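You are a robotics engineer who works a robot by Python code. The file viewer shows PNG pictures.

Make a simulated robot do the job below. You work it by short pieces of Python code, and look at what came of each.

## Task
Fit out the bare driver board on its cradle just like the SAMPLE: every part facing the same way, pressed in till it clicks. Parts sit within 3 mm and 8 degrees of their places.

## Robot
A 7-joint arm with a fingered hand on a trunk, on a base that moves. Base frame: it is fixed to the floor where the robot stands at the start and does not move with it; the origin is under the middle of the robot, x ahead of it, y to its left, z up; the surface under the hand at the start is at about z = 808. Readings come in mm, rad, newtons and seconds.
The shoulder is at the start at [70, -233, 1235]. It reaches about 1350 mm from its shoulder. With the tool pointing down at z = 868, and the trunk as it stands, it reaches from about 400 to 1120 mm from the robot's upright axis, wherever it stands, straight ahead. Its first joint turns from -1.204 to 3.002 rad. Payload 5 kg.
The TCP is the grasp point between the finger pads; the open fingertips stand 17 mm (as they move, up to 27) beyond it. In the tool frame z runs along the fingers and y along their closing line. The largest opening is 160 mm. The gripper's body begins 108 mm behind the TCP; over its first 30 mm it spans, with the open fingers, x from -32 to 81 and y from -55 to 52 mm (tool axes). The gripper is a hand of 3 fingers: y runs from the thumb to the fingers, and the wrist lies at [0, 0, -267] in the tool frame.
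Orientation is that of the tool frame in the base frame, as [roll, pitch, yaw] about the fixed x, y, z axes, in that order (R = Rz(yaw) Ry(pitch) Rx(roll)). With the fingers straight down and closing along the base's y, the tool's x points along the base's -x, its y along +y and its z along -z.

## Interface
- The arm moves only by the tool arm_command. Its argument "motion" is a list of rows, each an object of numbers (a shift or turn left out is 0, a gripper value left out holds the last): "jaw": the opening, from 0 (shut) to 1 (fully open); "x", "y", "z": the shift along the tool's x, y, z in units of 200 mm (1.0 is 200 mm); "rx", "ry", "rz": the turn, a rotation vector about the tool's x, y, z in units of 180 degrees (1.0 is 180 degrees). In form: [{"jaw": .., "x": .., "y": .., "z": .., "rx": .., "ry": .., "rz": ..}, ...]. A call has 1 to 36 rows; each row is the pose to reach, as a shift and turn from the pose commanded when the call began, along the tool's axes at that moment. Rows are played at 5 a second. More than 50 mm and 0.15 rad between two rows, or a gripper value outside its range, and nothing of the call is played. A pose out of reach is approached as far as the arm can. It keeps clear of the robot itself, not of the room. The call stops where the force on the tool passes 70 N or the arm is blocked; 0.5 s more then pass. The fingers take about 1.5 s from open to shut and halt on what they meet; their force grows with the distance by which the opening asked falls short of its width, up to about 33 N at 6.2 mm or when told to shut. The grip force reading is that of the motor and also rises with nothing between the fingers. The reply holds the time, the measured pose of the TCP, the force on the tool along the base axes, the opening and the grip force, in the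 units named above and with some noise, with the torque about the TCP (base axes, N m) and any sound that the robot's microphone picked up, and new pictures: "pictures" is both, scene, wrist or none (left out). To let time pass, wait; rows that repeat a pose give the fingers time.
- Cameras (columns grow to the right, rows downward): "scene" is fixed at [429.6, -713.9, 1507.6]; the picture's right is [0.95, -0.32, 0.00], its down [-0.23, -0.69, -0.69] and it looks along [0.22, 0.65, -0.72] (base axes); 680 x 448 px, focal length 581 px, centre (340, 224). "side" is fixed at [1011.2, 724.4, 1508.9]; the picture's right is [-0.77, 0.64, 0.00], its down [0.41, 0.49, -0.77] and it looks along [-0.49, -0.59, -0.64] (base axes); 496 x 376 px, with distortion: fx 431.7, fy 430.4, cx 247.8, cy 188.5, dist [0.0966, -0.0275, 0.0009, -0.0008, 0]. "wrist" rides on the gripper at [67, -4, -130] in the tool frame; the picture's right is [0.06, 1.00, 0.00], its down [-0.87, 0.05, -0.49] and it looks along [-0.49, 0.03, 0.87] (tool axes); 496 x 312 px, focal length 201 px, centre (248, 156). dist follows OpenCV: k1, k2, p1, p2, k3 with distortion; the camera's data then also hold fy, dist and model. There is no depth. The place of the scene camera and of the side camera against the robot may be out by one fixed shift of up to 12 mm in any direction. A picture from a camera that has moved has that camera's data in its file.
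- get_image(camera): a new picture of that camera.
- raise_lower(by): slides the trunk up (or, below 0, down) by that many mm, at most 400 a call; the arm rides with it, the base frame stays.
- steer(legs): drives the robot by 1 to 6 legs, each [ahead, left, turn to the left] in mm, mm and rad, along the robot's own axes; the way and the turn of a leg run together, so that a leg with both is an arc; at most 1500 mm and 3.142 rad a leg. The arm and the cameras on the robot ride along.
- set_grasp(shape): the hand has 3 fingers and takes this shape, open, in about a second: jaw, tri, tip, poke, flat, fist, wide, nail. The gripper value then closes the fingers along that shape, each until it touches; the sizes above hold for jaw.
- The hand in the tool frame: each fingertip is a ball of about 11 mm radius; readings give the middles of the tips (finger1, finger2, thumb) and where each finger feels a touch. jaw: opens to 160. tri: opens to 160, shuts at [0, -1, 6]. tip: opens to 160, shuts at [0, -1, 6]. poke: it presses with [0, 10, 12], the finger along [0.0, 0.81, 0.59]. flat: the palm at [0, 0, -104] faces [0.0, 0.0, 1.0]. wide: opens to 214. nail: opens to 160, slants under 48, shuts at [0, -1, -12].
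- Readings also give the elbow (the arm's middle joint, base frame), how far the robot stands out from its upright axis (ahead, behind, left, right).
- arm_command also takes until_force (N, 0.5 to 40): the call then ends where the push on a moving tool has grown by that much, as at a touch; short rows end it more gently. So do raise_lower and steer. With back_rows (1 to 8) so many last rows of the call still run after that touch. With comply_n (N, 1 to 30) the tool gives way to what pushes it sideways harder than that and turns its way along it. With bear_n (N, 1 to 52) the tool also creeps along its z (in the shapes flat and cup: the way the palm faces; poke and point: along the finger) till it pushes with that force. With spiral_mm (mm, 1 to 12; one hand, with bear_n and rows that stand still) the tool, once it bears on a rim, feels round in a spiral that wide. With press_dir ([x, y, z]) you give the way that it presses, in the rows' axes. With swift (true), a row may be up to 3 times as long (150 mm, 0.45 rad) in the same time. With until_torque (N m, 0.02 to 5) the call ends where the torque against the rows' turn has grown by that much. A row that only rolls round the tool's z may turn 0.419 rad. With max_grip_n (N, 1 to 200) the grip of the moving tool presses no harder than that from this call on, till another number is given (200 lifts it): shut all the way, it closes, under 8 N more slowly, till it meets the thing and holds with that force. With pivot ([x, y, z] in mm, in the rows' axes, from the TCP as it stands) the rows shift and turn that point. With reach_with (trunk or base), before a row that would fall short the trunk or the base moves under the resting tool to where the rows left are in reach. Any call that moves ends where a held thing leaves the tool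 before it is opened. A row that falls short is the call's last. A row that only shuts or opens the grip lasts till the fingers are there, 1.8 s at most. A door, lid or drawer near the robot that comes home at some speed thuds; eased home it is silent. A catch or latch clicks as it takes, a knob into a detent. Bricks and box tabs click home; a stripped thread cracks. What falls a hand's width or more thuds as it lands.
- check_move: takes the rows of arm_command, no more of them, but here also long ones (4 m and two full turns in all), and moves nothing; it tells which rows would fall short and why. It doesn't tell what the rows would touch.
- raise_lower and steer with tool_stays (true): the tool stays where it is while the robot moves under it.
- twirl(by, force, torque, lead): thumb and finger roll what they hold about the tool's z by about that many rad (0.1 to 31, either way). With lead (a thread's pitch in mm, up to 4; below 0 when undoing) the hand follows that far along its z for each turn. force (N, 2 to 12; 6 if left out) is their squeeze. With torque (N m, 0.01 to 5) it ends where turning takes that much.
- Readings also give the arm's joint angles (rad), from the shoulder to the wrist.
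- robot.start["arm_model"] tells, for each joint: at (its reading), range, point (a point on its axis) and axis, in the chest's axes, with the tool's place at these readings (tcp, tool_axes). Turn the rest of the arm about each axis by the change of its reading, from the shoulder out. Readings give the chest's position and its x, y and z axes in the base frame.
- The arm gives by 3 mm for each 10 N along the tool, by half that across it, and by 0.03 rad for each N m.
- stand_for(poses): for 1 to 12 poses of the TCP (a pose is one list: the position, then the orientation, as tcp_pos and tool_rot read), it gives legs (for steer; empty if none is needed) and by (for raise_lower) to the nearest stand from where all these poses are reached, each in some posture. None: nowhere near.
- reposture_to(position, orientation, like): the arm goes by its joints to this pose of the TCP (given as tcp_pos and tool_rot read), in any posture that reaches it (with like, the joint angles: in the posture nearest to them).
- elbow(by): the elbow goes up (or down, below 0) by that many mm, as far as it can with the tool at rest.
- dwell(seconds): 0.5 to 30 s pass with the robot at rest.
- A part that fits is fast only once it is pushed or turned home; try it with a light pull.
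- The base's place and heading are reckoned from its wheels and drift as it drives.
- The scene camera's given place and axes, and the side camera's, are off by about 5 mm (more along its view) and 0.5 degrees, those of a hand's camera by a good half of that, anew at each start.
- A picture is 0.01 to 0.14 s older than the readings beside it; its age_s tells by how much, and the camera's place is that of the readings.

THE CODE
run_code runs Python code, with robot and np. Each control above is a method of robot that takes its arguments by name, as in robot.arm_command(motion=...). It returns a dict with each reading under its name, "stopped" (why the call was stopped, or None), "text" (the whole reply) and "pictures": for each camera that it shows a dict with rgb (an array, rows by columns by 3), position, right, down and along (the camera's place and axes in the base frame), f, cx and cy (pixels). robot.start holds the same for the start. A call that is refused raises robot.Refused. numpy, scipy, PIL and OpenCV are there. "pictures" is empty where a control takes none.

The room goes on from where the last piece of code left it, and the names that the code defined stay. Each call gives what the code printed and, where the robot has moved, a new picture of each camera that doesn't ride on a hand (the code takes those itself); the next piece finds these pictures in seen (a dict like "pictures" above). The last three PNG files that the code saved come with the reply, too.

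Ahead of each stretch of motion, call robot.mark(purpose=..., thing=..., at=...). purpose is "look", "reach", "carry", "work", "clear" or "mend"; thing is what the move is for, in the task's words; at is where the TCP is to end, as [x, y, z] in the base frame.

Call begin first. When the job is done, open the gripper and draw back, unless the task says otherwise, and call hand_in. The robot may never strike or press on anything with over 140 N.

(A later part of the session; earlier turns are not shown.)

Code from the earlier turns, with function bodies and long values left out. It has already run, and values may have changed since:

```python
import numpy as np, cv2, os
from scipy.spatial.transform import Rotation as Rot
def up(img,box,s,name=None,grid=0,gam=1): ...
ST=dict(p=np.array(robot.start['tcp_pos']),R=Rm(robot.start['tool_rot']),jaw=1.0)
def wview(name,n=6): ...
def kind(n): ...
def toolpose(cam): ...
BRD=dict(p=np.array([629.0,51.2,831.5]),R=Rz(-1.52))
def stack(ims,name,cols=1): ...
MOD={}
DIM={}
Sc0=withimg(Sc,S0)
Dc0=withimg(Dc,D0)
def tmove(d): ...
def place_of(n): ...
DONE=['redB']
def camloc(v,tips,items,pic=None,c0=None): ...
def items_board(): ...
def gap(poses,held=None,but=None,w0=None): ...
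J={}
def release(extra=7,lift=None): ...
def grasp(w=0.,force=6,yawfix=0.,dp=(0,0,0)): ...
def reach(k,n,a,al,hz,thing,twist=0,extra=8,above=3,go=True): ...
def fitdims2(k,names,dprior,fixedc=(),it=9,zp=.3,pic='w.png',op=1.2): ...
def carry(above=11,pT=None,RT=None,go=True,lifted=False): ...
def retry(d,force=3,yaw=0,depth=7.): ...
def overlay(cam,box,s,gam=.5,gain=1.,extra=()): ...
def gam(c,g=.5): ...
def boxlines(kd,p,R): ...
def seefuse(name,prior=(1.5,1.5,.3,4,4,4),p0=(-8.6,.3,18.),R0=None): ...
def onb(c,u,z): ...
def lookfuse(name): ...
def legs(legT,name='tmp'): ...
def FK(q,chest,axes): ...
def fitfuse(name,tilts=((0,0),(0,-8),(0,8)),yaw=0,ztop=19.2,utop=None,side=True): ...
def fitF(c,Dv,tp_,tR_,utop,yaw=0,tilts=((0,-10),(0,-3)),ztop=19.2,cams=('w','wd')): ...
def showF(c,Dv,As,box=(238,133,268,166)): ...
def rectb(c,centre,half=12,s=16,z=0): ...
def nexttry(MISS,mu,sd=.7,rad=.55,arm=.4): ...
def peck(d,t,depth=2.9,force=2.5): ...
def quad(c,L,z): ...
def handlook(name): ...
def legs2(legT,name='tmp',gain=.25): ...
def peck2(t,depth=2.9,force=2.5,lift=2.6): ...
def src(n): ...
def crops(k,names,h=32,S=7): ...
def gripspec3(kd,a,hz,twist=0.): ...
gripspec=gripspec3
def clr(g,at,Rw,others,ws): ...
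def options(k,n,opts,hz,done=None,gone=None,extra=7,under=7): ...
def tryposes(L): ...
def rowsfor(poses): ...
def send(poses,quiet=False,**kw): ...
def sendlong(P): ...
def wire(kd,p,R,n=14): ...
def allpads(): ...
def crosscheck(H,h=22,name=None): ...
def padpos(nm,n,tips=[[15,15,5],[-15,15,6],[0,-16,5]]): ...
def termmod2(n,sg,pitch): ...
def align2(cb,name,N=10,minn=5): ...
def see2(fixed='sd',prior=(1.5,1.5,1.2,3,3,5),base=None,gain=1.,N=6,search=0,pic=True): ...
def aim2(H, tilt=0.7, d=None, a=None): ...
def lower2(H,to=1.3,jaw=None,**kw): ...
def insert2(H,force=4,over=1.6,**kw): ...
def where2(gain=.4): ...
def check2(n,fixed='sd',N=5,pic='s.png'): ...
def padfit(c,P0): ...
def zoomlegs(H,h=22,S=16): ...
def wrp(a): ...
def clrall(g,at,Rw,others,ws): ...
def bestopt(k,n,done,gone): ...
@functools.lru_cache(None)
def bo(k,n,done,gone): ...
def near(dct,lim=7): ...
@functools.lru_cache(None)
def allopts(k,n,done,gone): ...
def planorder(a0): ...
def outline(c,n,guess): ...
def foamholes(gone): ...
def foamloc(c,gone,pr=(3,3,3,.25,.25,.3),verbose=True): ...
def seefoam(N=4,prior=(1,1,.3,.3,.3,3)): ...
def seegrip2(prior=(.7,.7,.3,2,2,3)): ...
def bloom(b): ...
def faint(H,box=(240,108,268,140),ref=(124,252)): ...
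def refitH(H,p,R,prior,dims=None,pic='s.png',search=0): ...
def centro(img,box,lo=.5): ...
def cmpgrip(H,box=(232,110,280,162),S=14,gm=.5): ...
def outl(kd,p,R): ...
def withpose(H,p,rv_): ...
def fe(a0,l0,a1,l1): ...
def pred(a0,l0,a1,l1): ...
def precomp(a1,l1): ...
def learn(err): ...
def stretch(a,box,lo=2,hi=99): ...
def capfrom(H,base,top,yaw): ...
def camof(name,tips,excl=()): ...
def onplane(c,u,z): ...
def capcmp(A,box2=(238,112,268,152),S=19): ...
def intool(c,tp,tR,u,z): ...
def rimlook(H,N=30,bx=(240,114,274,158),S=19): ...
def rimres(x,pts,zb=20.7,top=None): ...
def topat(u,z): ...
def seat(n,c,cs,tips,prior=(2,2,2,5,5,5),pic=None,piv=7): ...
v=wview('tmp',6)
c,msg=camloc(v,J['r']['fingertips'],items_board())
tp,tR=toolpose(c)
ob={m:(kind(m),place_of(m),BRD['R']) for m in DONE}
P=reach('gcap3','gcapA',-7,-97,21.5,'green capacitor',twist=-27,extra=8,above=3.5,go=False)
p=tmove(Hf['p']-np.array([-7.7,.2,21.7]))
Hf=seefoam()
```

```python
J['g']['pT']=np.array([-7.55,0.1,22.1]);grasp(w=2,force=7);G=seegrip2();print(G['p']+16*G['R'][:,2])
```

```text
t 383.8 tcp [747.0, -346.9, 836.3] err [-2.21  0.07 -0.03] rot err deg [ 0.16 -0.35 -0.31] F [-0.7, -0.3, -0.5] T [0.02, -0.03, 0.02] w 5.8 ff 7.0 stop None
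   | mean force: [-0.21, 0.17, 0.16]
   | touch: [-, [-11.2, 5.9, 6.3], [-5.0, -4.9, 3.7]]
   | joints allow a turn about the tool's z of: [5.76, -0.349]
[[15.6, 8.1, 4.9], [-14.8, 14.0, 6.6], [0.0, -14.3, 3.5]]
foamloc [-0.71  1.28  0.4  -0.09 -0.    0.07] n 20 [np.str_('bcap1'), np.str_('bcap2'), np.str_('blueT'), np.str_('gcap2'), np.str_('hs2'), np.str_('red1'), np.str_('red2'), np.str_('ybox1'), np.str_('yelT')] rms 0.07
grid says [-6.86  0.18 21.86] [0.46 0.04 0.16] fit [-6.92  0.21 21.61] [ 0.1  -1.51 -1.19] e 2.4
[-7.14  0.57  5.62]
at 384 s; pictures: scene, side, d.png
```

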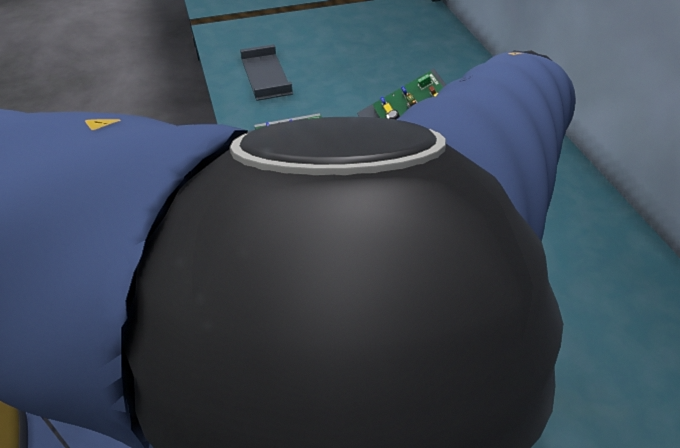

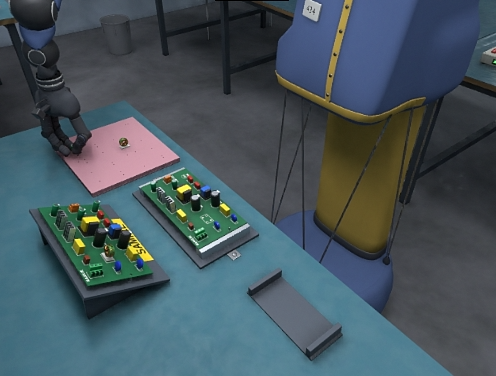

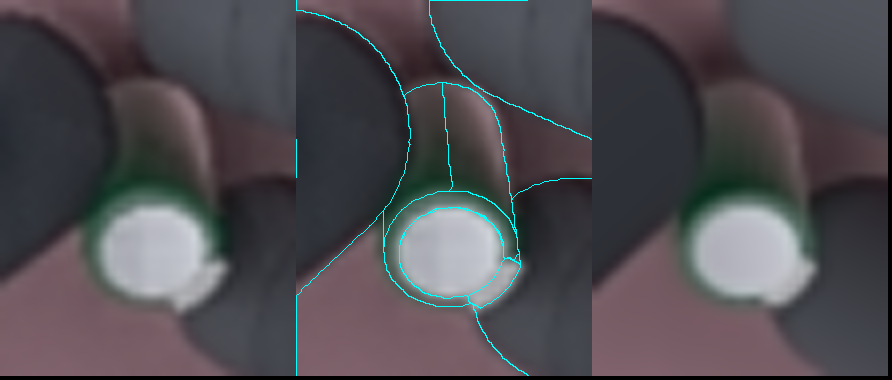

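```python
topG=G['p']+24.4*G['R'][:,2];g=J['g'];RTc=g['RT']@Rot.from_rotvec(np.radians([0,-1.2,-3.])).as_matrix()
carry(above=12,pT=G['p']+[0,0,.2],RT=RTc);J['base']=dict(p=G['p']+[0,0,.2],R=G['R'])
H=see2(prior=(1.2,1.2,.2,3,3,6),search=0);capcmp(H,box2=(238,126,268,168),S=18)
```

```text
path rows 16 top 894 gap (12.5, 'redA', 15)
t 387.5 tcp [586.7, -53.7, 866.3] err [-0.25  1.66  1.08] rot err deg [ 0.19 -0.36 -0.21] F [0.5, 0.4, 0.2] T [0.0, -0.03, 0.0] w 3.7 ff 3.0 stop None
   | touch: [-, [-10.3, 6.3, 6.3], [-3.5, -5.0, 5.1]]
   | joints allow a turn about the tool's z of: [3.491, -2.443]
[[14.9, 7.4, 5.1], [-15.0, 12.9, 5.4], [0.4, -14.1, 5.4]]
3 0.03 0.13] n 3005 ncc 0.89 tool [586.89 -53.52 865.03] err [-0.06  1.84 -0.19]
side aligned by [ 0.34  0.23 -0.49] 1; 
part in tool [-8.09 -0.42 21.67] [ 6.31 -0.07 -7.43] sd [0.08 0.07 0.12 0.39 0.57 1.05] e 2.9 
  LEGS off [-0.27  3.81  5.45] turn [ 6.1   1.01 -4.62]
at 387 s; pictures: scene, side, s.png, t.png
```

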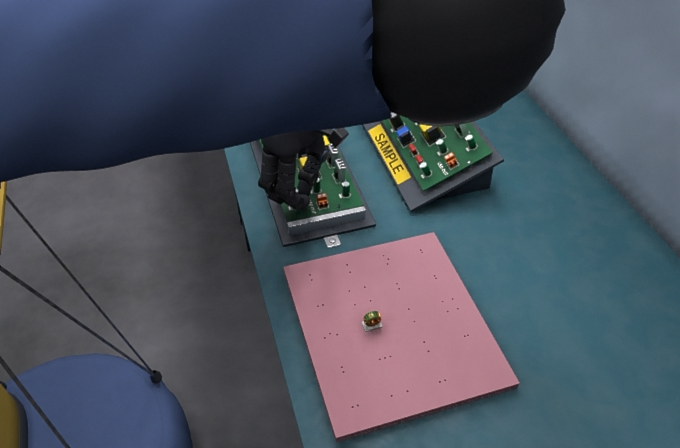

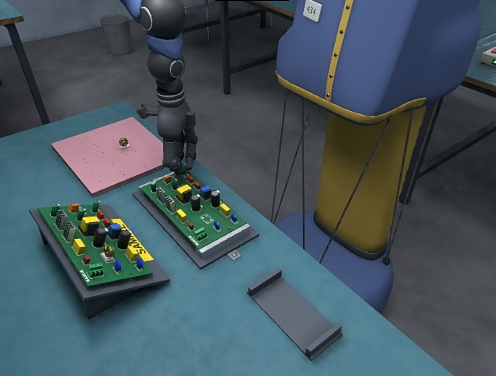

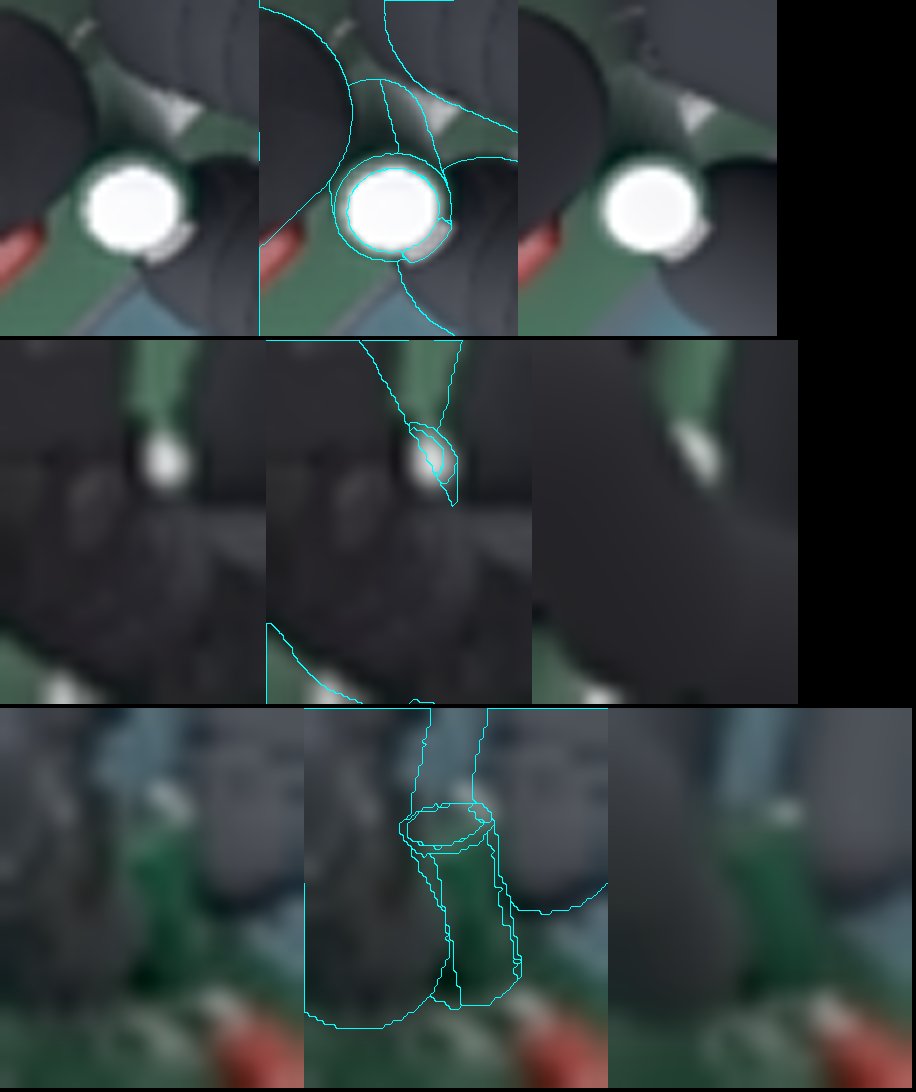

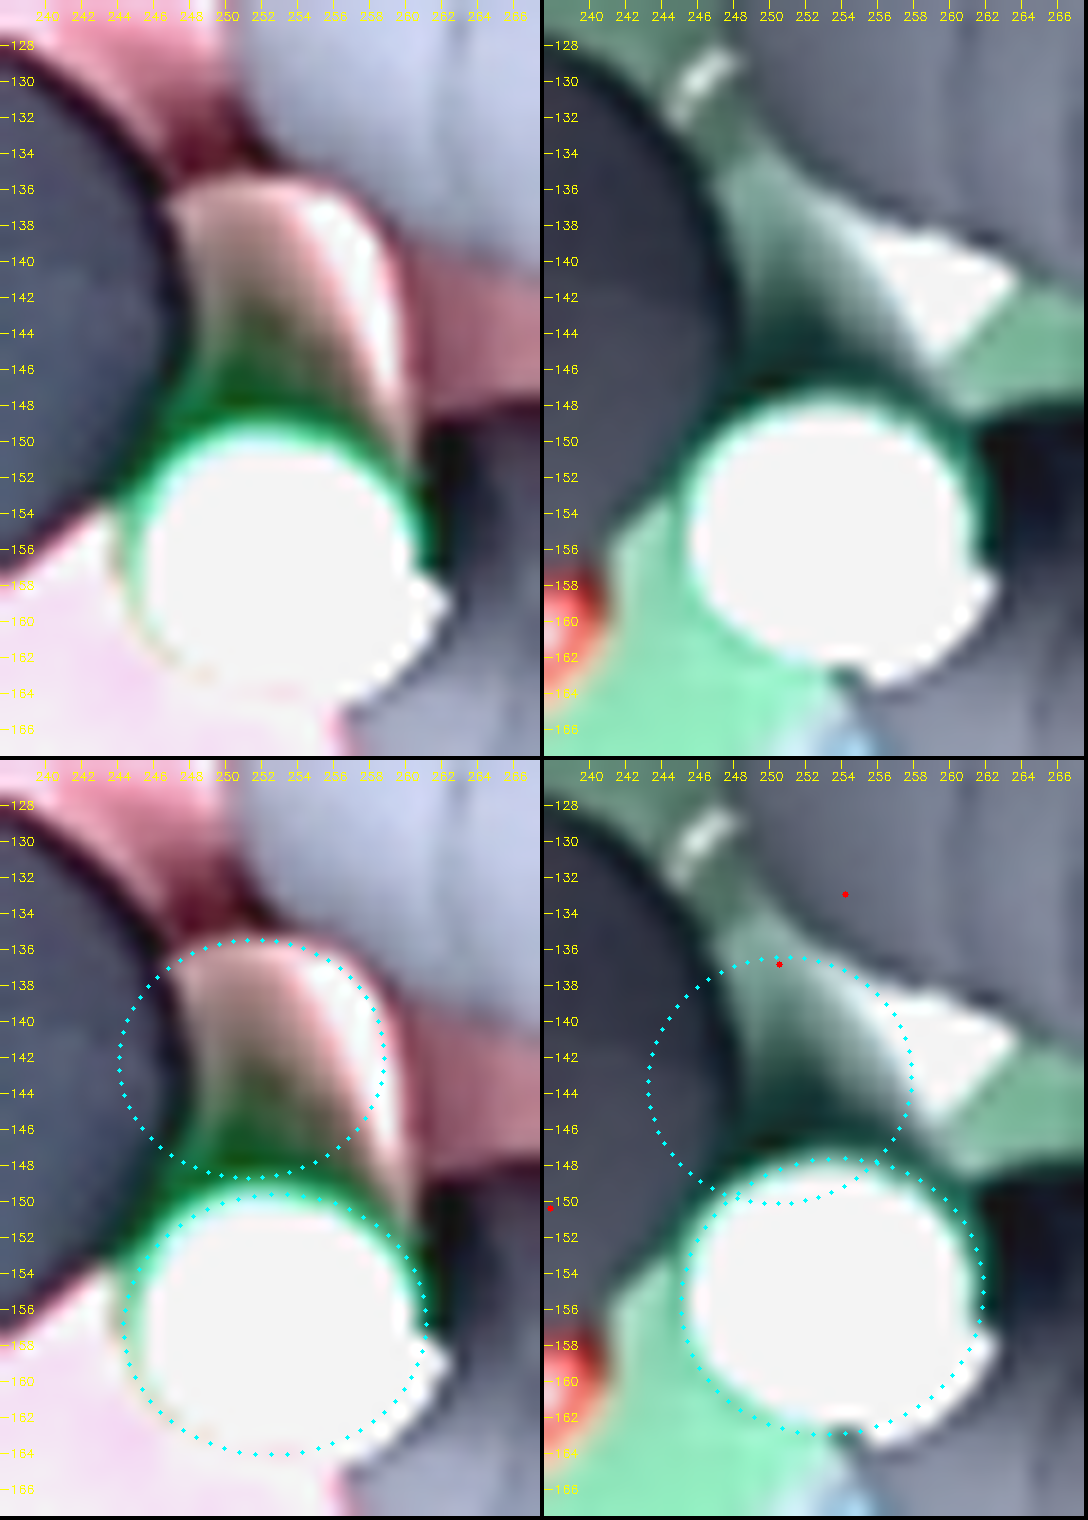

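```python
v=wview('tmp',40);a=v['rgbf'];Y=a@[.299,.587,.114];np.set_printoptions(linewidth=200);print(np.arange(244,262));print(np.c_[np.arange(129,148),np.round(Y[129:148,244:262]).astype(int)])
bx=(242,127,264,151);stack([up(np.clip((a-10)*2.6,0,255),bx,30,None,2,1),up(np.clip((a-10)*1.3,0,255),bx,30,None,2,1),up(np.clip((J['vg']['rgbf']-10)*2,0,255),bx,30,None,2,1)],'t.png',3)
print(centro(J['vg']['rgbf'],(245,149,260,163),.4),centro(a,(245,147,261,162),.4))
```

```text
[244 245 246 247 248 249 250 251 252 253 254 255 256 257 258 259 260 261]
[[129  39  38  54  69  50  31  31  33  34  36  37  39  40  41  43  45  42  38]
 [130  38  50  80  55  33  27  30  32  34  36  37  38  39  41  43  44  40  39]
 [131  35  52  53  37  32  29  29  31  33  35  37  38  39  40  42  44  40  40]
 [132  28  53  40  35  34  34  28  29  31  34  36  37  39  40  42  44  41  41]
 [133  16  27  34  35  35  40  35  28  30  33  35  36  38  40  42  44  41  40]
 [134  14  15  25  33  36  43  47  33  27  31  33  36  38  39  41  44  41  40]
 [135  17  15  17  31  44  51  55  51  34  28  30  34  37  38  40  43  40  38]
 [136  18  16  17  34  50  52  53  56  54  43  35  31  33  36  39  43  43  39]
 [137  19  17  14  23  47  51  50  53  60  68  63  44  32  31  34  39  42  40]
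 [138  19  18  15  16  37  47  46  47  52  63  74  77  62  54  39  46  39  35]
 [139  20  19  16  15  31  44  42  40  45  54  65  81 100 112  86  87  69  42]
 [140  20  20  17  14  23  40  37  36  42  47  55  68  88 116 125 117 134 101]
 [141  20  20  18  13  17  35  32  31  34  41  49  57  71  95 122 141 161 161]
 [142  21  20  19  14  14  28  27  27  27  32  43  51  60  77 105 139 160 153]
 [143  24  22  20  16  14  24  24  22  22  26  37  43  51  62  87 129 154 122]
 [144  25  23  23  19  14  21  20  18  18  20  28  35  42  50  70 105 123  78]
 [145  25  24  24  19  15  18  18  17  17  19  22  26  32  40  56  78  74  57]
 [146  26  25  24  20  17  17  15  15  17  18  19  20  23  30  42  57  58  58]
 [147  26  25  24  20  17  15  13  17  27  32  32  29  28  26  29  43  55  60]]
[253.13 157.17   6.4 ] [253.68 155.67   6.61]
at 387 s; pictures: t.png
```

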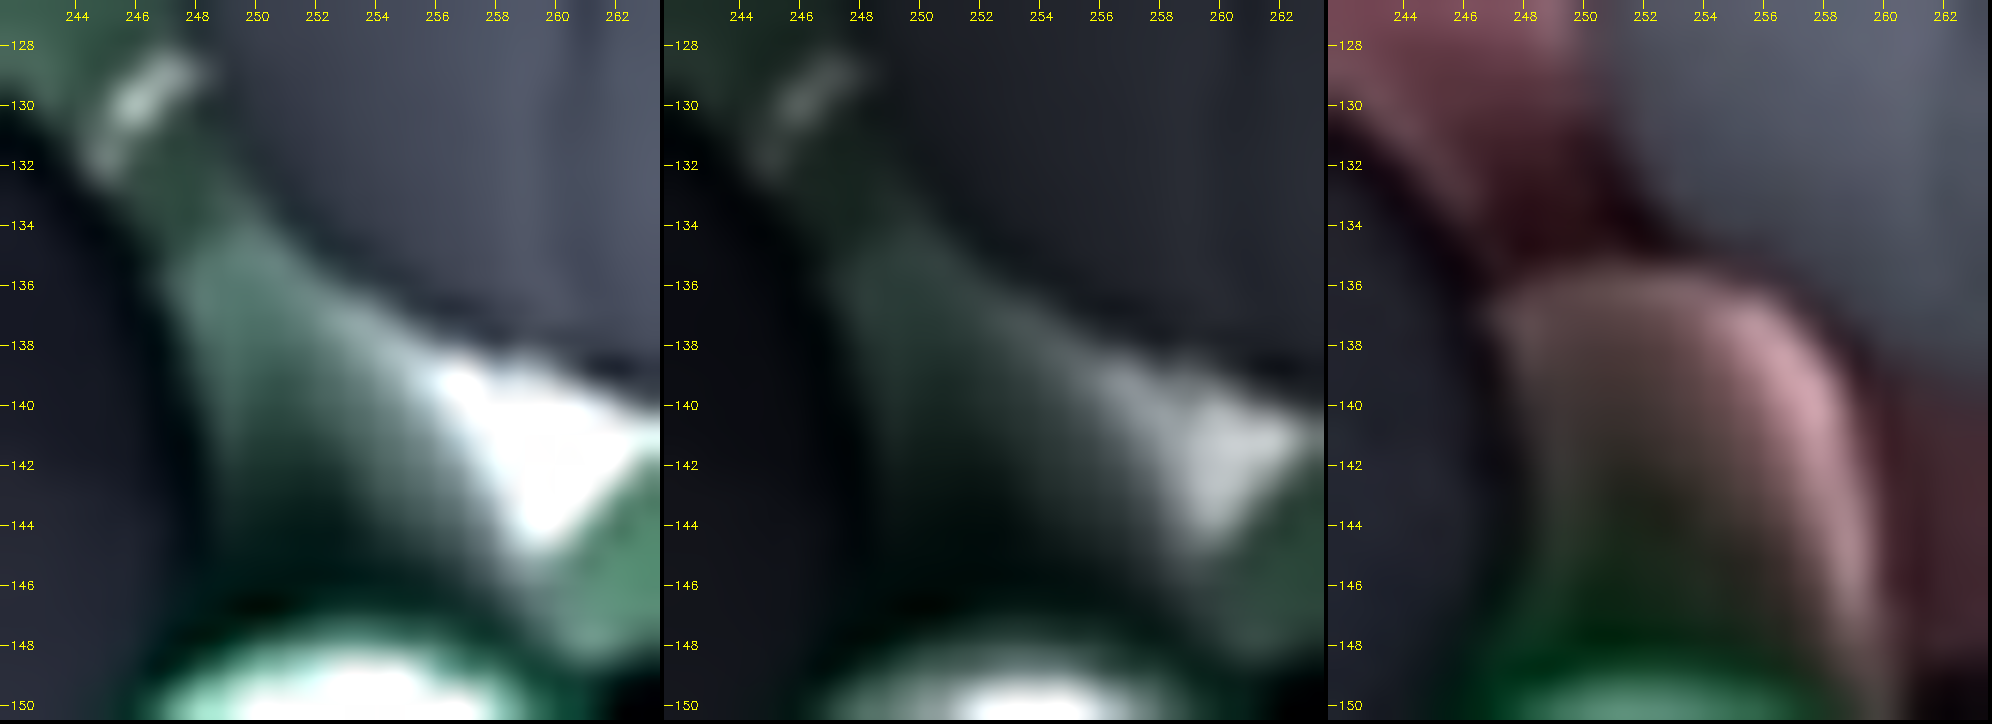

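```python
A=capfrom(H,[-6.0,.1,22.3],topG+[.97,.45,.7],-8);J['H']=A;a_prev=a.copy()
lower2(A,to=1.6,tilt=0);s=where2(gain=.6);H=J['H']
v=wview('tmp',30);a=v['rgbf'];Y=a@[.299,.587,.114];print(np.c_[np.arange(129,146),np.round(Y[129:146,244:262]).astype(int)]);print(centro(a,(245,147,261,162),.4))
c=rimlook(H,N=12,bx=(238,124,270,166))
```

```text
legs (array([0.82, 1.22, 4.78]), array([ 0.94, -1.52, -5.15])) legs in tool [-5.92 -0.2  28.79]
t 388.4 tcp [586.6, -52.6, 862.0] err [0.14 1.77 0.15] rot err deg [ 0.35 -0.23 -0.49] F [1.6, 0.0, -0.4] T [0.05, 0.03, -0.03] w 3.7 ff 2.9 stop None
   | touch: [-, [-10.3, 5.8, 6.7], [-3.3, -5.7, 5.2]]
   | joints allow a turn about the tool's z of: [3.665, -2.443]
[[14.8, 8.1, 4.5], [-15.0, 12.9, 5.4], [0.5, -15.4, 4.7]]
tool [586.61 -54.28 861.65] err [ 0.15  0.08 -0.2 ] seat off [-0.11  0.07  7.93] legs [0.03 0.2  1.43]
[[129  33  30  29  34  35  47  45  29  31  33  36  38  40  42  44  45  47  48]
 [130  33  31  40  59  41  31  27  24  29  32  35  37  39  42  43  45  47  48]
 [131  35  47  49  38  26  23  20  20  27  31  35  37  39  41  43  44  46  48]
 [132  41  59  39  24  23  24  21  18  24  29  33  36  39  40  43  44  46  49]
 [133  23  33  27  23  23  23  18  25  44  35  31  35  37  40  42  44  46  49]
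 [134  17  17  24  22  21  24  24  44  79  56  32  30  35  38  41  43  45  48]
 [135  20  17  20  24  28  41  44  48  58  53  44  38  33  35  39  42  44  47]
 [136  22  17  19  37  44  46  46  48  52  60  71  72  58  41  35  39  43  45]
 [137  21  18  20  39  45  44  44  46  49  57  69  84  98  84  44  34  41  43]
 [138  23  19  18  32  44  43  42  43  46  52  63  79 107 119  73  35  35  39]
 [139  23  20  16  25  42  40  39  42  44  50  57  70  96 121 102  58  33  38]
 [140  21  20  16  20  40  38  36  40  42  46  53  63  83 115 126  77  47  67]
 [141  21  20  16  19  38  36  34  35  39  43  50  58  73 103 127  92  84 109]
 [142  23  22  16  16  32  34  32  31  30  39  47  54  65  90 118 111 110 116]
 [143  22  21  18  17  30  32  31  29  26  36  42  49  58  77 106 124 118 111]
 [144  21  20  17  17  30  30  28  24  25  28  33  41  48  63  93 129 117  87]
 [145  20  20  16  17  27  27  26  22  26  30  32  37  41  50  79 115  86  52]]
[252.58 155.25   6.73]
side aligned by [ 0.34  0.23 -0.49] 1;
at 388 s; pictures: scene, side, t.png
```

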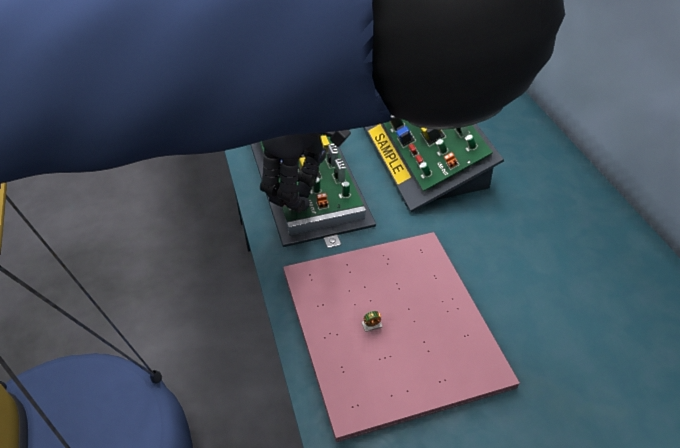

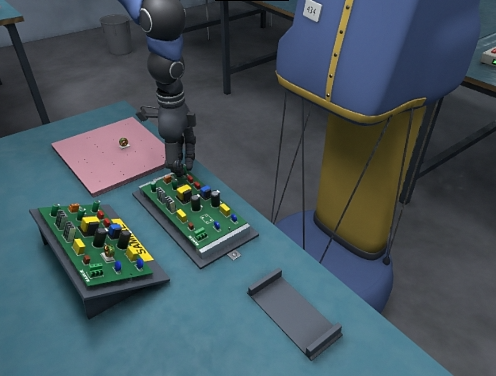

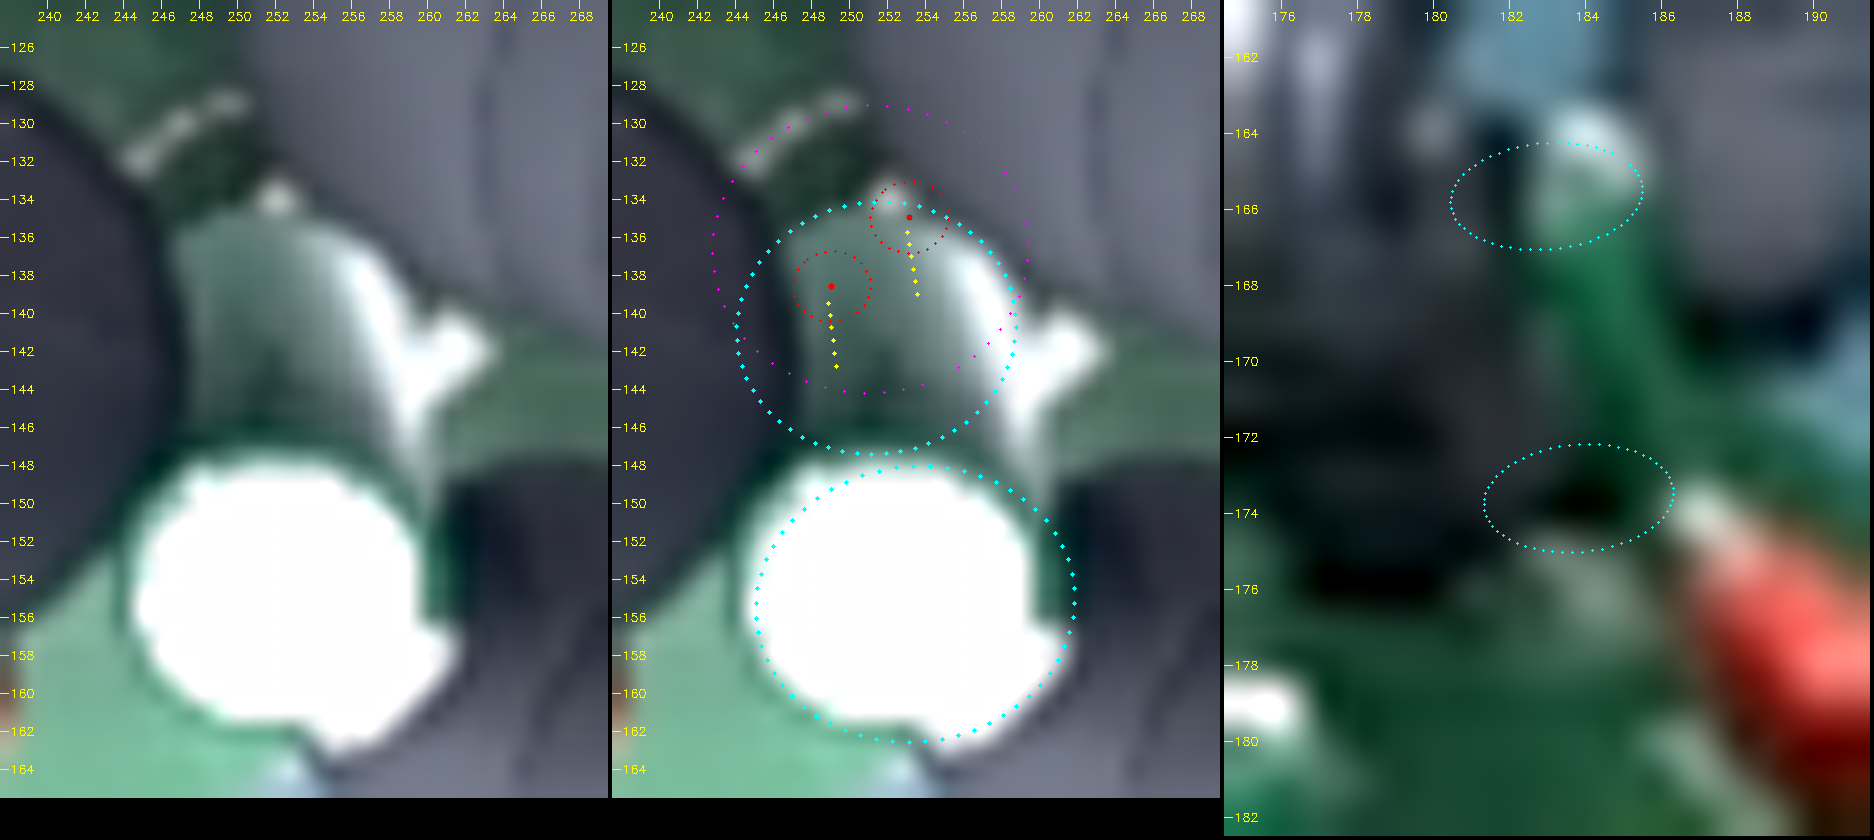

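```python
H=capfrom(H,[-6.35,.1,22.2],topG+[1.35,-.4,.6],-8);J['H']=H
r=insert2(H,force=3,tilt=0,over=1.8,a=(0,0,0)); s=where2();c=rimlook(J['H'],N=8,bx=(238,124,270,166))
```

```text
legs (array([-0.5 ,  0.46,  1.54]), array([ 1.16,  1.39, -0.12])) legs in tool [-6.47  0.03 28.7 ]
t 390.7 tcp [587.0, -54.3, 853.7] err [-0.09  0.45  1.89] rot err deg [ 0.35 -0.23 -0.49] F [-0.3, 2.2, 1.0] T [0.02, 0.05, 0.0] w 4.2 ff 5.1 stop stopped in row 8: the force on the tool changed by as much as was asked; the commanded pose now lies on the row's line, as far along as the tool got
   | touch: [-, [-10.4, 5.5, 6.0], [-4.2, -4.9, 5.3]]
   | joints allow a turn about the tool's z of: [3.665, -2.443]
   | heard: snap
   | stopped in row 8: the force on the tool changed by as much as was asked; the commanded pose now lies on the row's line, as far along as the tool got
[[14.8, 8.1, 4.5], [-15.0, 12.9, 5.4], [0.5, -15.4, 4.7]]
tool [586.4  -55.13 853.02] err [-0.69 -0.37  1.21] seat off [-0.53 -0.52 -0.59] legs [-0.69 -0.38 -7.08]
side aligned by [ 0.34  0.23 -0.49] 1;
at 391 s; pictures: scene, side, t.png
```

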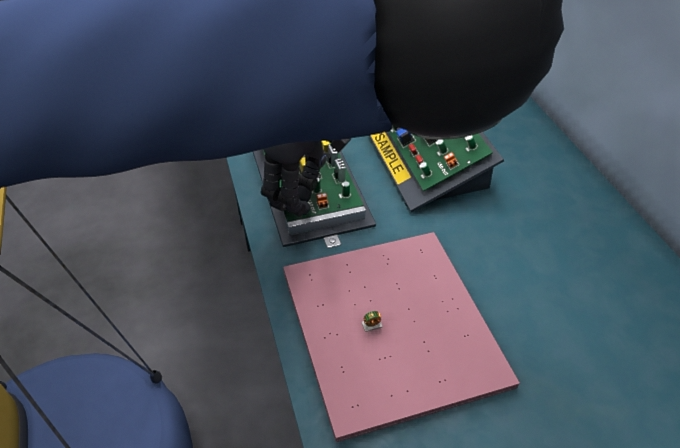

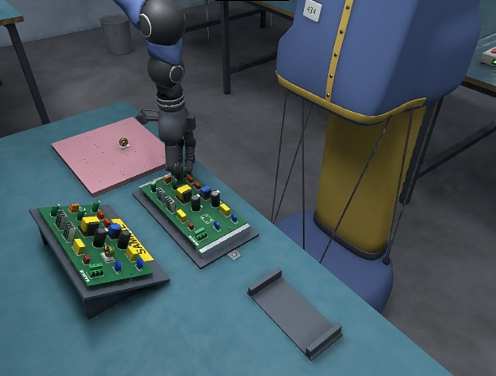

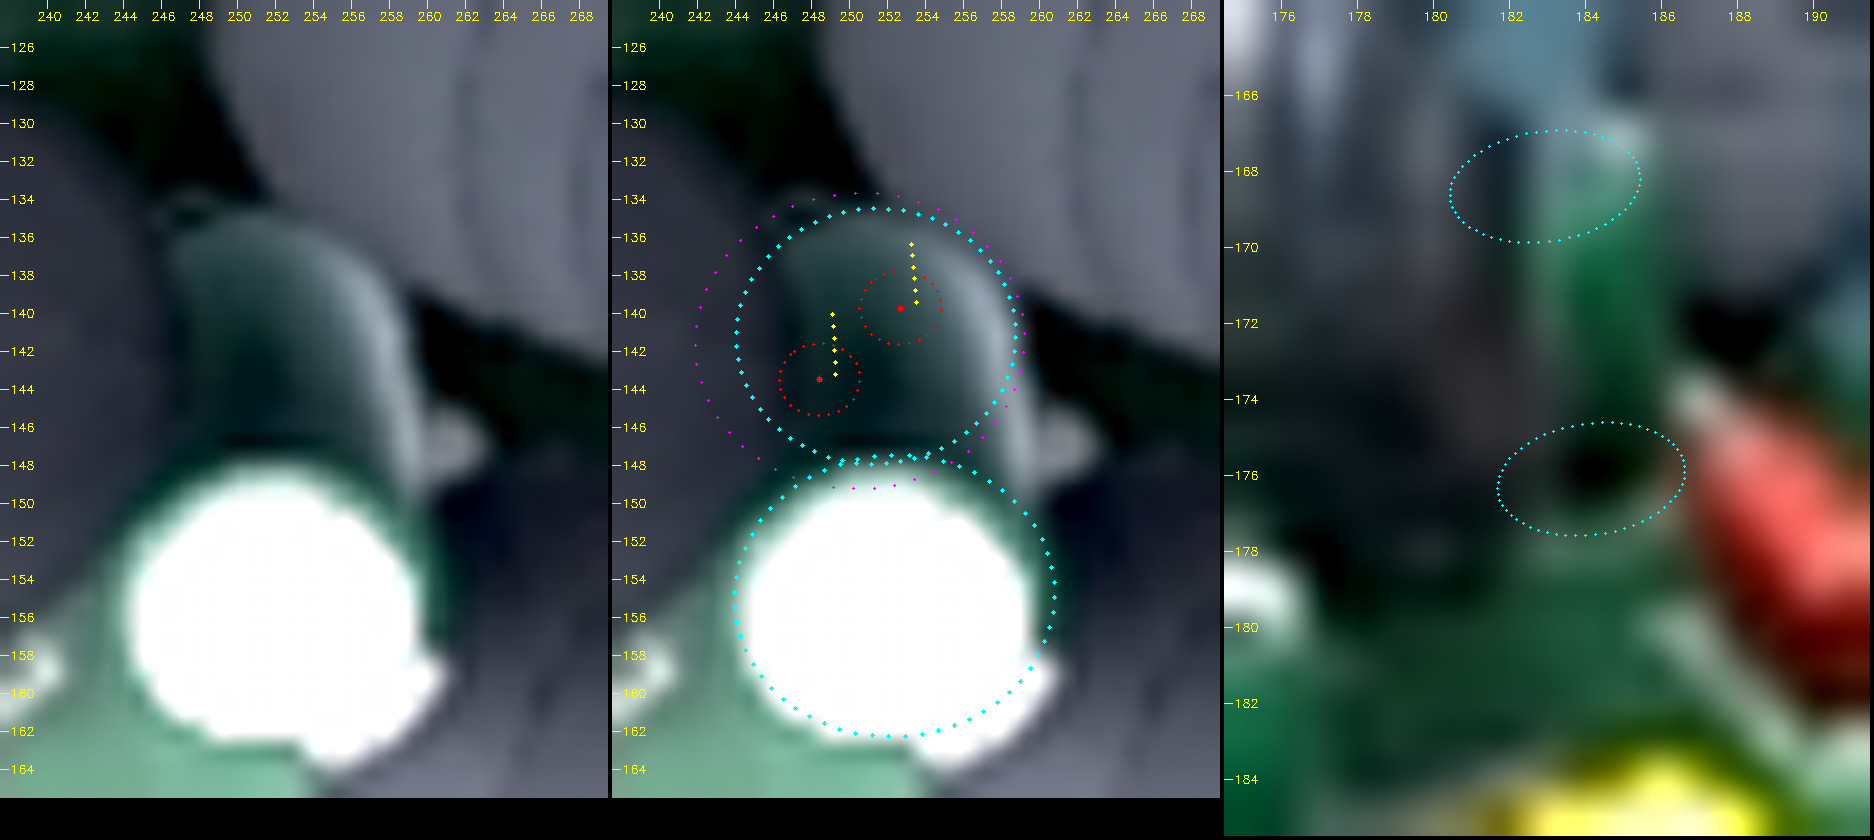

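```python
print([gap([(ST['p']+[0,0,z],ST['R'],12.7/160)]) for z in (0,8,20)])
release(extra=3,lift=30); G=check2('gcapA')
for q in MOD['toroid'](DIM['toroid']):print(q['c'],q['h'],q['mat'],len(q['D']))
ims=crops('toroid',['bcap2_f','orange_f','gcap1_f','gcap2_f','yelT_f','hs2_f','red2_f','ybox1_f','blueT_f','hs1_f','disc2_f','ybox2_f'],h=28,S=7);stack(ims,'t.png',4)
```

```text
[(6.8, 'redA', 0), (7.0, 'redA', 0), (7.7, 'redA', 0)]
t 392.9 tcp [586.9, -55.3, 883.9] err [ 0.09 -0.4   0.88] rot err deg [ 0.11 -0.21 -0.37] F [0.0, -0.3, 0.4] T [0.02, -0.01, -0.01] w 12.5 ff 0.0 stop None
   | joints allow a turn about the tool's z of: [3.491, -2.443]
side aligned by [ 0.34  0.23 -0.49] 1; 
SEAT gcapA [-0.38  0.    0.57] [-0.05  0.75 -0.45] e 2.6
[0.  0.  1.9] [ 8.3  12.42  1.9 ] 0 26
[ 0.    0.   16.52] [ 5.66 11.38 11.38] 1 86
[ 0.    0.   16.52] [5.86 8.88 8.88] 2 86
at 393 s; pictures: scene, side, s.png, t.png
```

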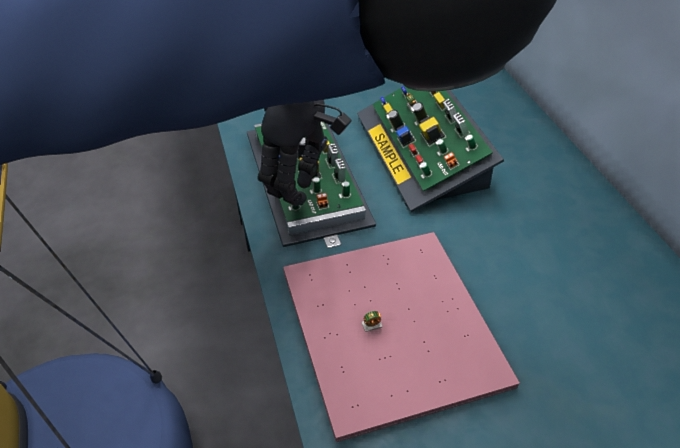

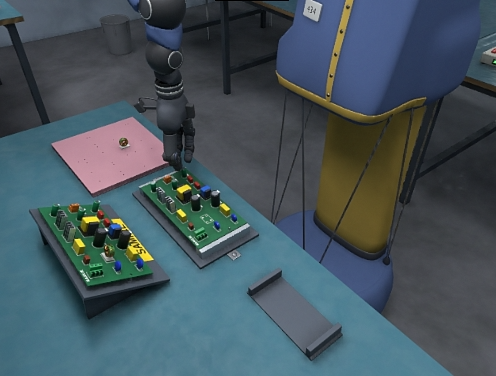

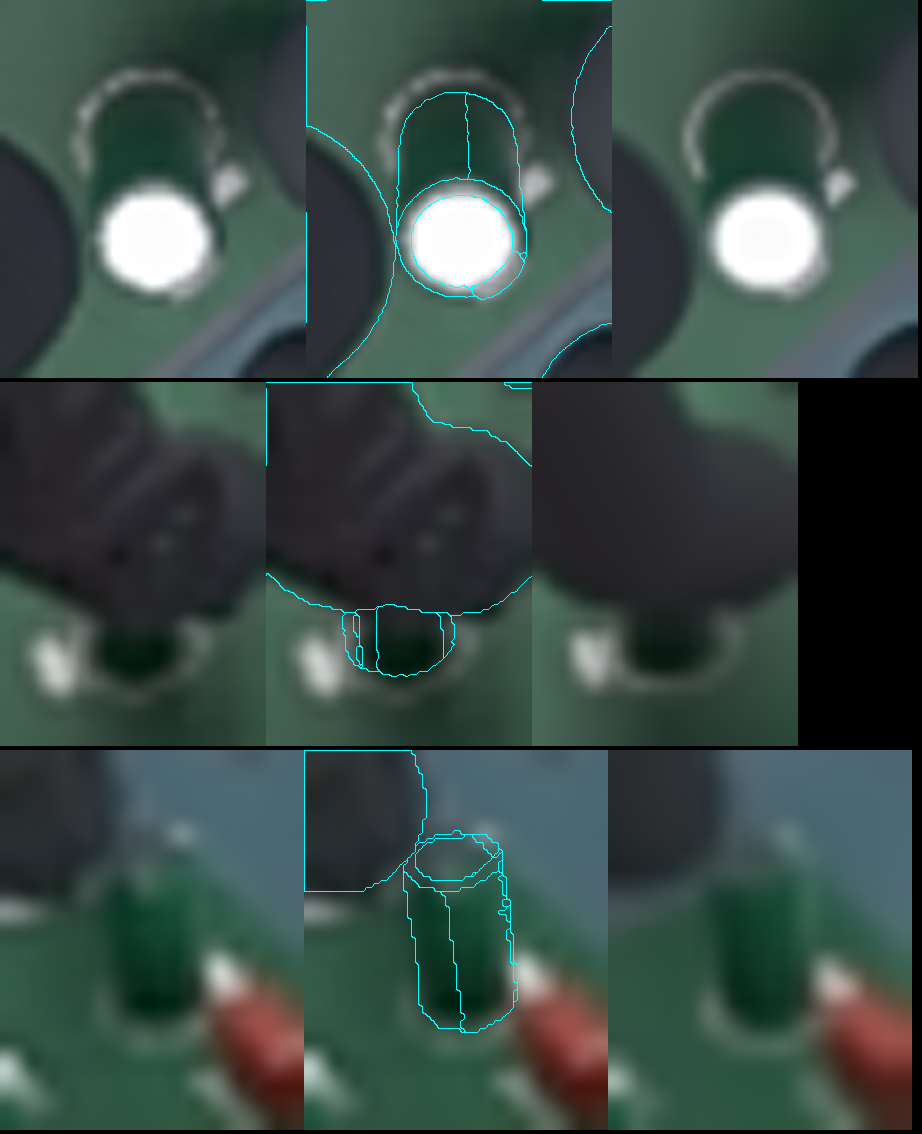

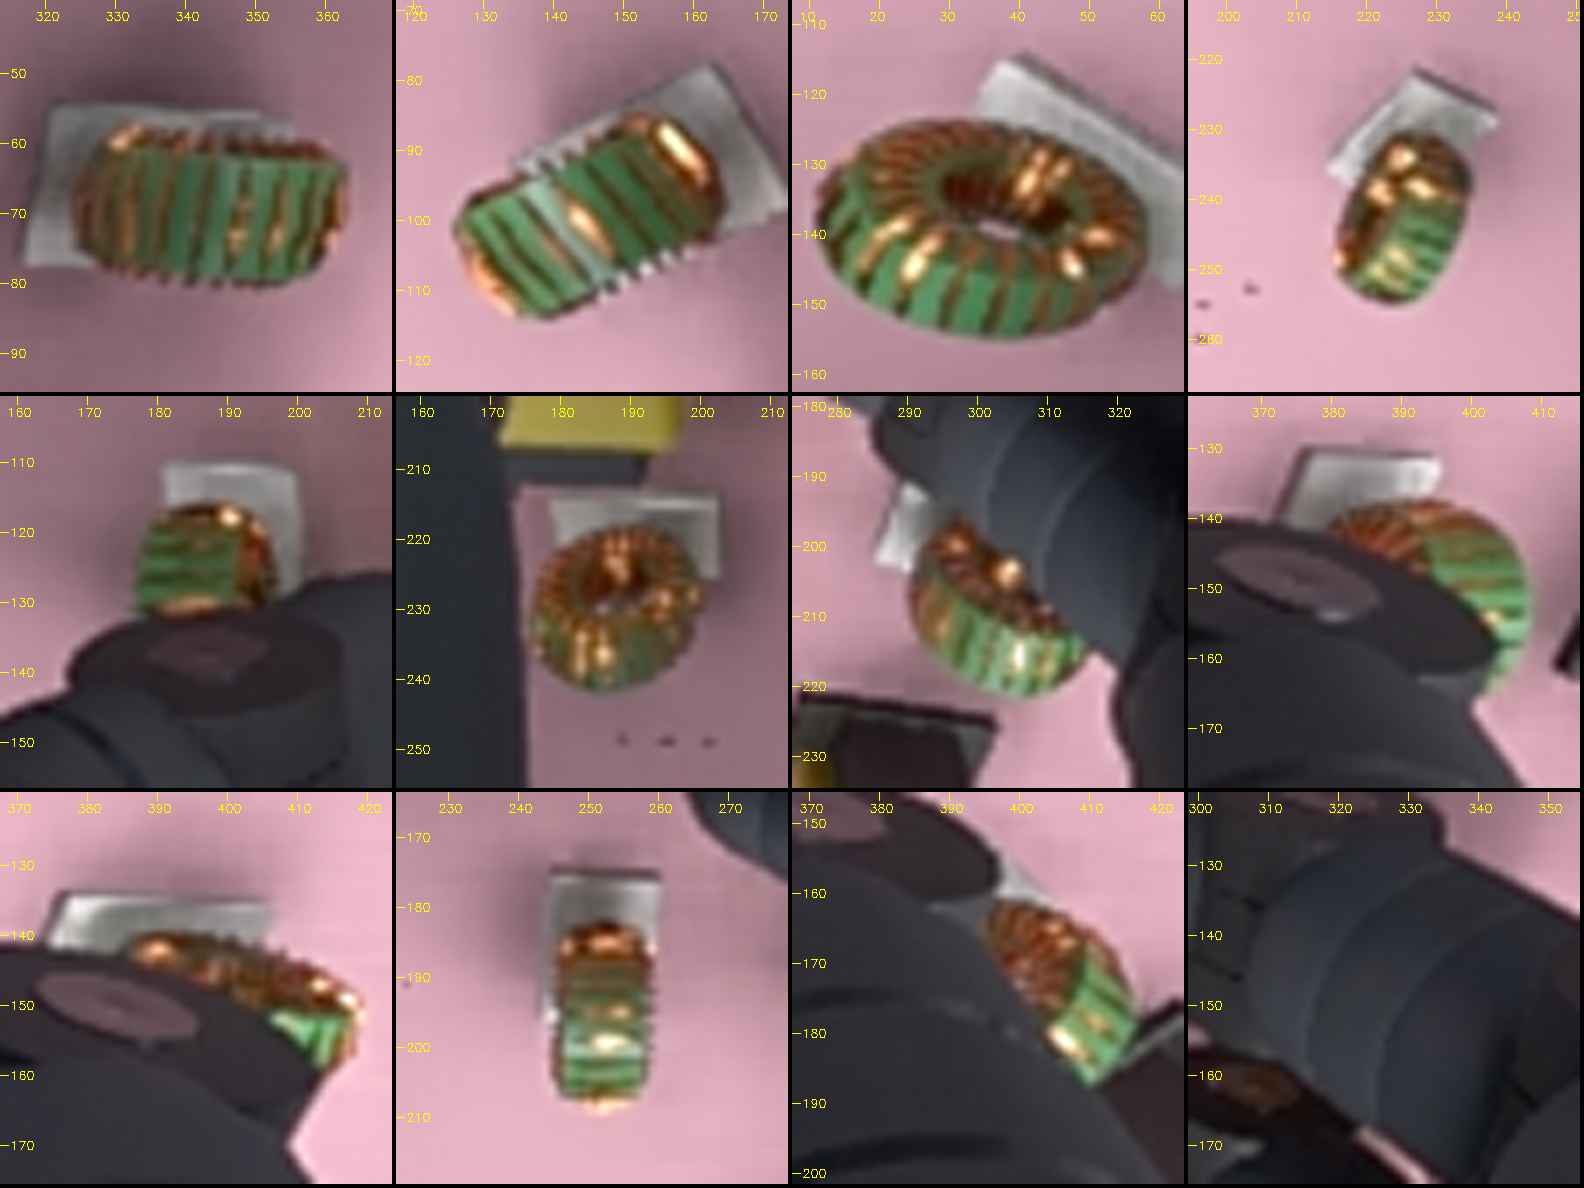

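```python
print({n:(BRD['R'].T@(place_of(n)-BRD['p'])).round(0)[:2] for n in DONE})
ob={m:(kind(m),place_of(m),BRD['R']) for m in DONE}
for a,tw in ((180,0),(180,27),(180,-27),(0,27),(0,-27),(0,0)):
    for hz in (22.5,24.5,27):
        g=gripspec('toroid',a,hz,tw);print(a,tw,hz,'alpha',wrp(a+tw),'w',round(g['w'],1),g['pT'].round(1),clr(g,place_of('toroid'),BRD['R'],ob,(g['w']+3,max(g['w']-7,0))))
d=fitdims2('toroid',['bcap2_f','orange_f','gcap2_f','hs2_f','hs1_f'],[.6]*6,[Sc0,Dc0],pic='w.png')
```

```text
{'redB': array([-44., -42.]), 'redA': array([-44., -74.]), 'discB': array([ -0., 104.]), 'discA': array([-44., 108.]), 'fuse': array([44., 68.]), 'gterm': array([ 42., 104.]), 'yboxB': array([44., 30.]), 'yboxA': array([-44.,  74.]), 'blueT': array([-44.,  -4.]), 'hsB': array([ 44., -12.]), 'yelT': array([  0., -28.]), 'bcapA': array([-44.,  36.]), 'bcapB': array([ 0., 20.]), 'gcapB': array([  0., -74.]), 'orange': array([  -0., -110.]), 'gcapC': array([ 44., -98.]), 'hsA': array([ 44., -54.]), 'gcapA': array([ -44., -102.])}
180 0 22.5 alpha -180 w 10.9 [ 0.   0.4 22.5] {'yboxB': 3.6, 'yboxA': 5.5, 'fuse': 8.0}
180 0 24.5 alpha -180 w 10.9 [ 0.   0.4 24.5] {'yboxB': 4.9, 'yboxA': 6.4}
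180 0 27 alpha -180 w 10.9 [ 0.   0.4 27. ] {'yboxB': 6.6, 'yboxA': 7.3}
180 27 22.5 alpha -153 w 8.3 [ 7.7 -0.  22.5] {'bcapB': -5.8, 'yboxA': 5.9, 'fuse': 7.8}
180 27 24.5 alpha -153 w 8.3 [ 7.7 -0.  24.5] {'bcapB': -5.8, 'yboxA': 6.8}
180 27 27 alpha -153 w 8.3 [ 7.7 -0.  27. ] {'bcapB': -5.8, 'yboxA': 7.7}
180 -27 22.5 alpha 153 w 8.3 [-7.7 -0.  22.5] {'discB': -6.7, 'bcapA': 5.5, 'yboxA': 5.9, 'fuse': 7.6, 'gterm': 7.9}
180 -27 24.5 alpha 153 w 8.3 [-7.7 -0.  24.5] {'discB': -6.7, 'bcapA': 6.3, 'yboxA': 6.8}
180 -27 27 alpha 153 w 8.3 [-7.7 -0.  27. ] {'discB': -6.1, 'bcapA': 7.2, 'yboxA': 7.7}
0 27 22.5 alpha 27 w 8.3 [ 7.7 -0.  22.5] {'discB': -6.8, 'yboxA': 2.6}
0 27 24.5 alpha 27 w 8.3 [ 7.7 -0.  24.5] {'discB': -6.8, 'yboxA': 4.0}
0 27 27 alpha 27 w 8.3 [ 7.7 -0.  27. ] {'discB': -6.1, 'yboxA': 5.8}
0 -27 22.5 alpha -27 w 8.3 [-7.7 -0.  22.5] {'bcapB': -5.8, 'bcapA': -2.0, 'yboxA': 3.0}
0 -27 24.5 alpha -27 w 8.3 [-7.7 -0.  24.5] {'bcapB': -5.8, 'bcapA': -1.6, 'yboxA': 4.3}
0 -27 27 alpha -27 w 8.3 [-7.7 -0.  27. ] {'bcapB': -5.8, 'bcapA': -0.6, 'yboxA': 5.9}
0 0 22.5 alpha 0 w 10.9 [ 0.   0.4 22.5] {'bcapA': -7.5, 'yboxA': 2.3}
0 0 24.5 alpha 0 w 10.9 [ 0.   0.4 24.5] {'bcapA': -6.7, 'yboxA': 3.6}
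0 0 27 alpha 0 w 10.9 [ 0.   0.4 27. ] {'bcapA': -5.3, 'yboxA': 5.5}
toroid d [0.79 0.56 0.14] yaw 0.5 dims [15.46 24.16  3.38 11.71 22.74 15.53] sd [0.08 0.13 0.17 0.05 0.06 0.12] off [ 0.78 -0.08  0.85  0.1   2.19  1.18  2.17  0.1   0.02  0.59 -0.86 -0.03  0.12 -0.83] e 3.7
at 393 s; pictures: w.png
```

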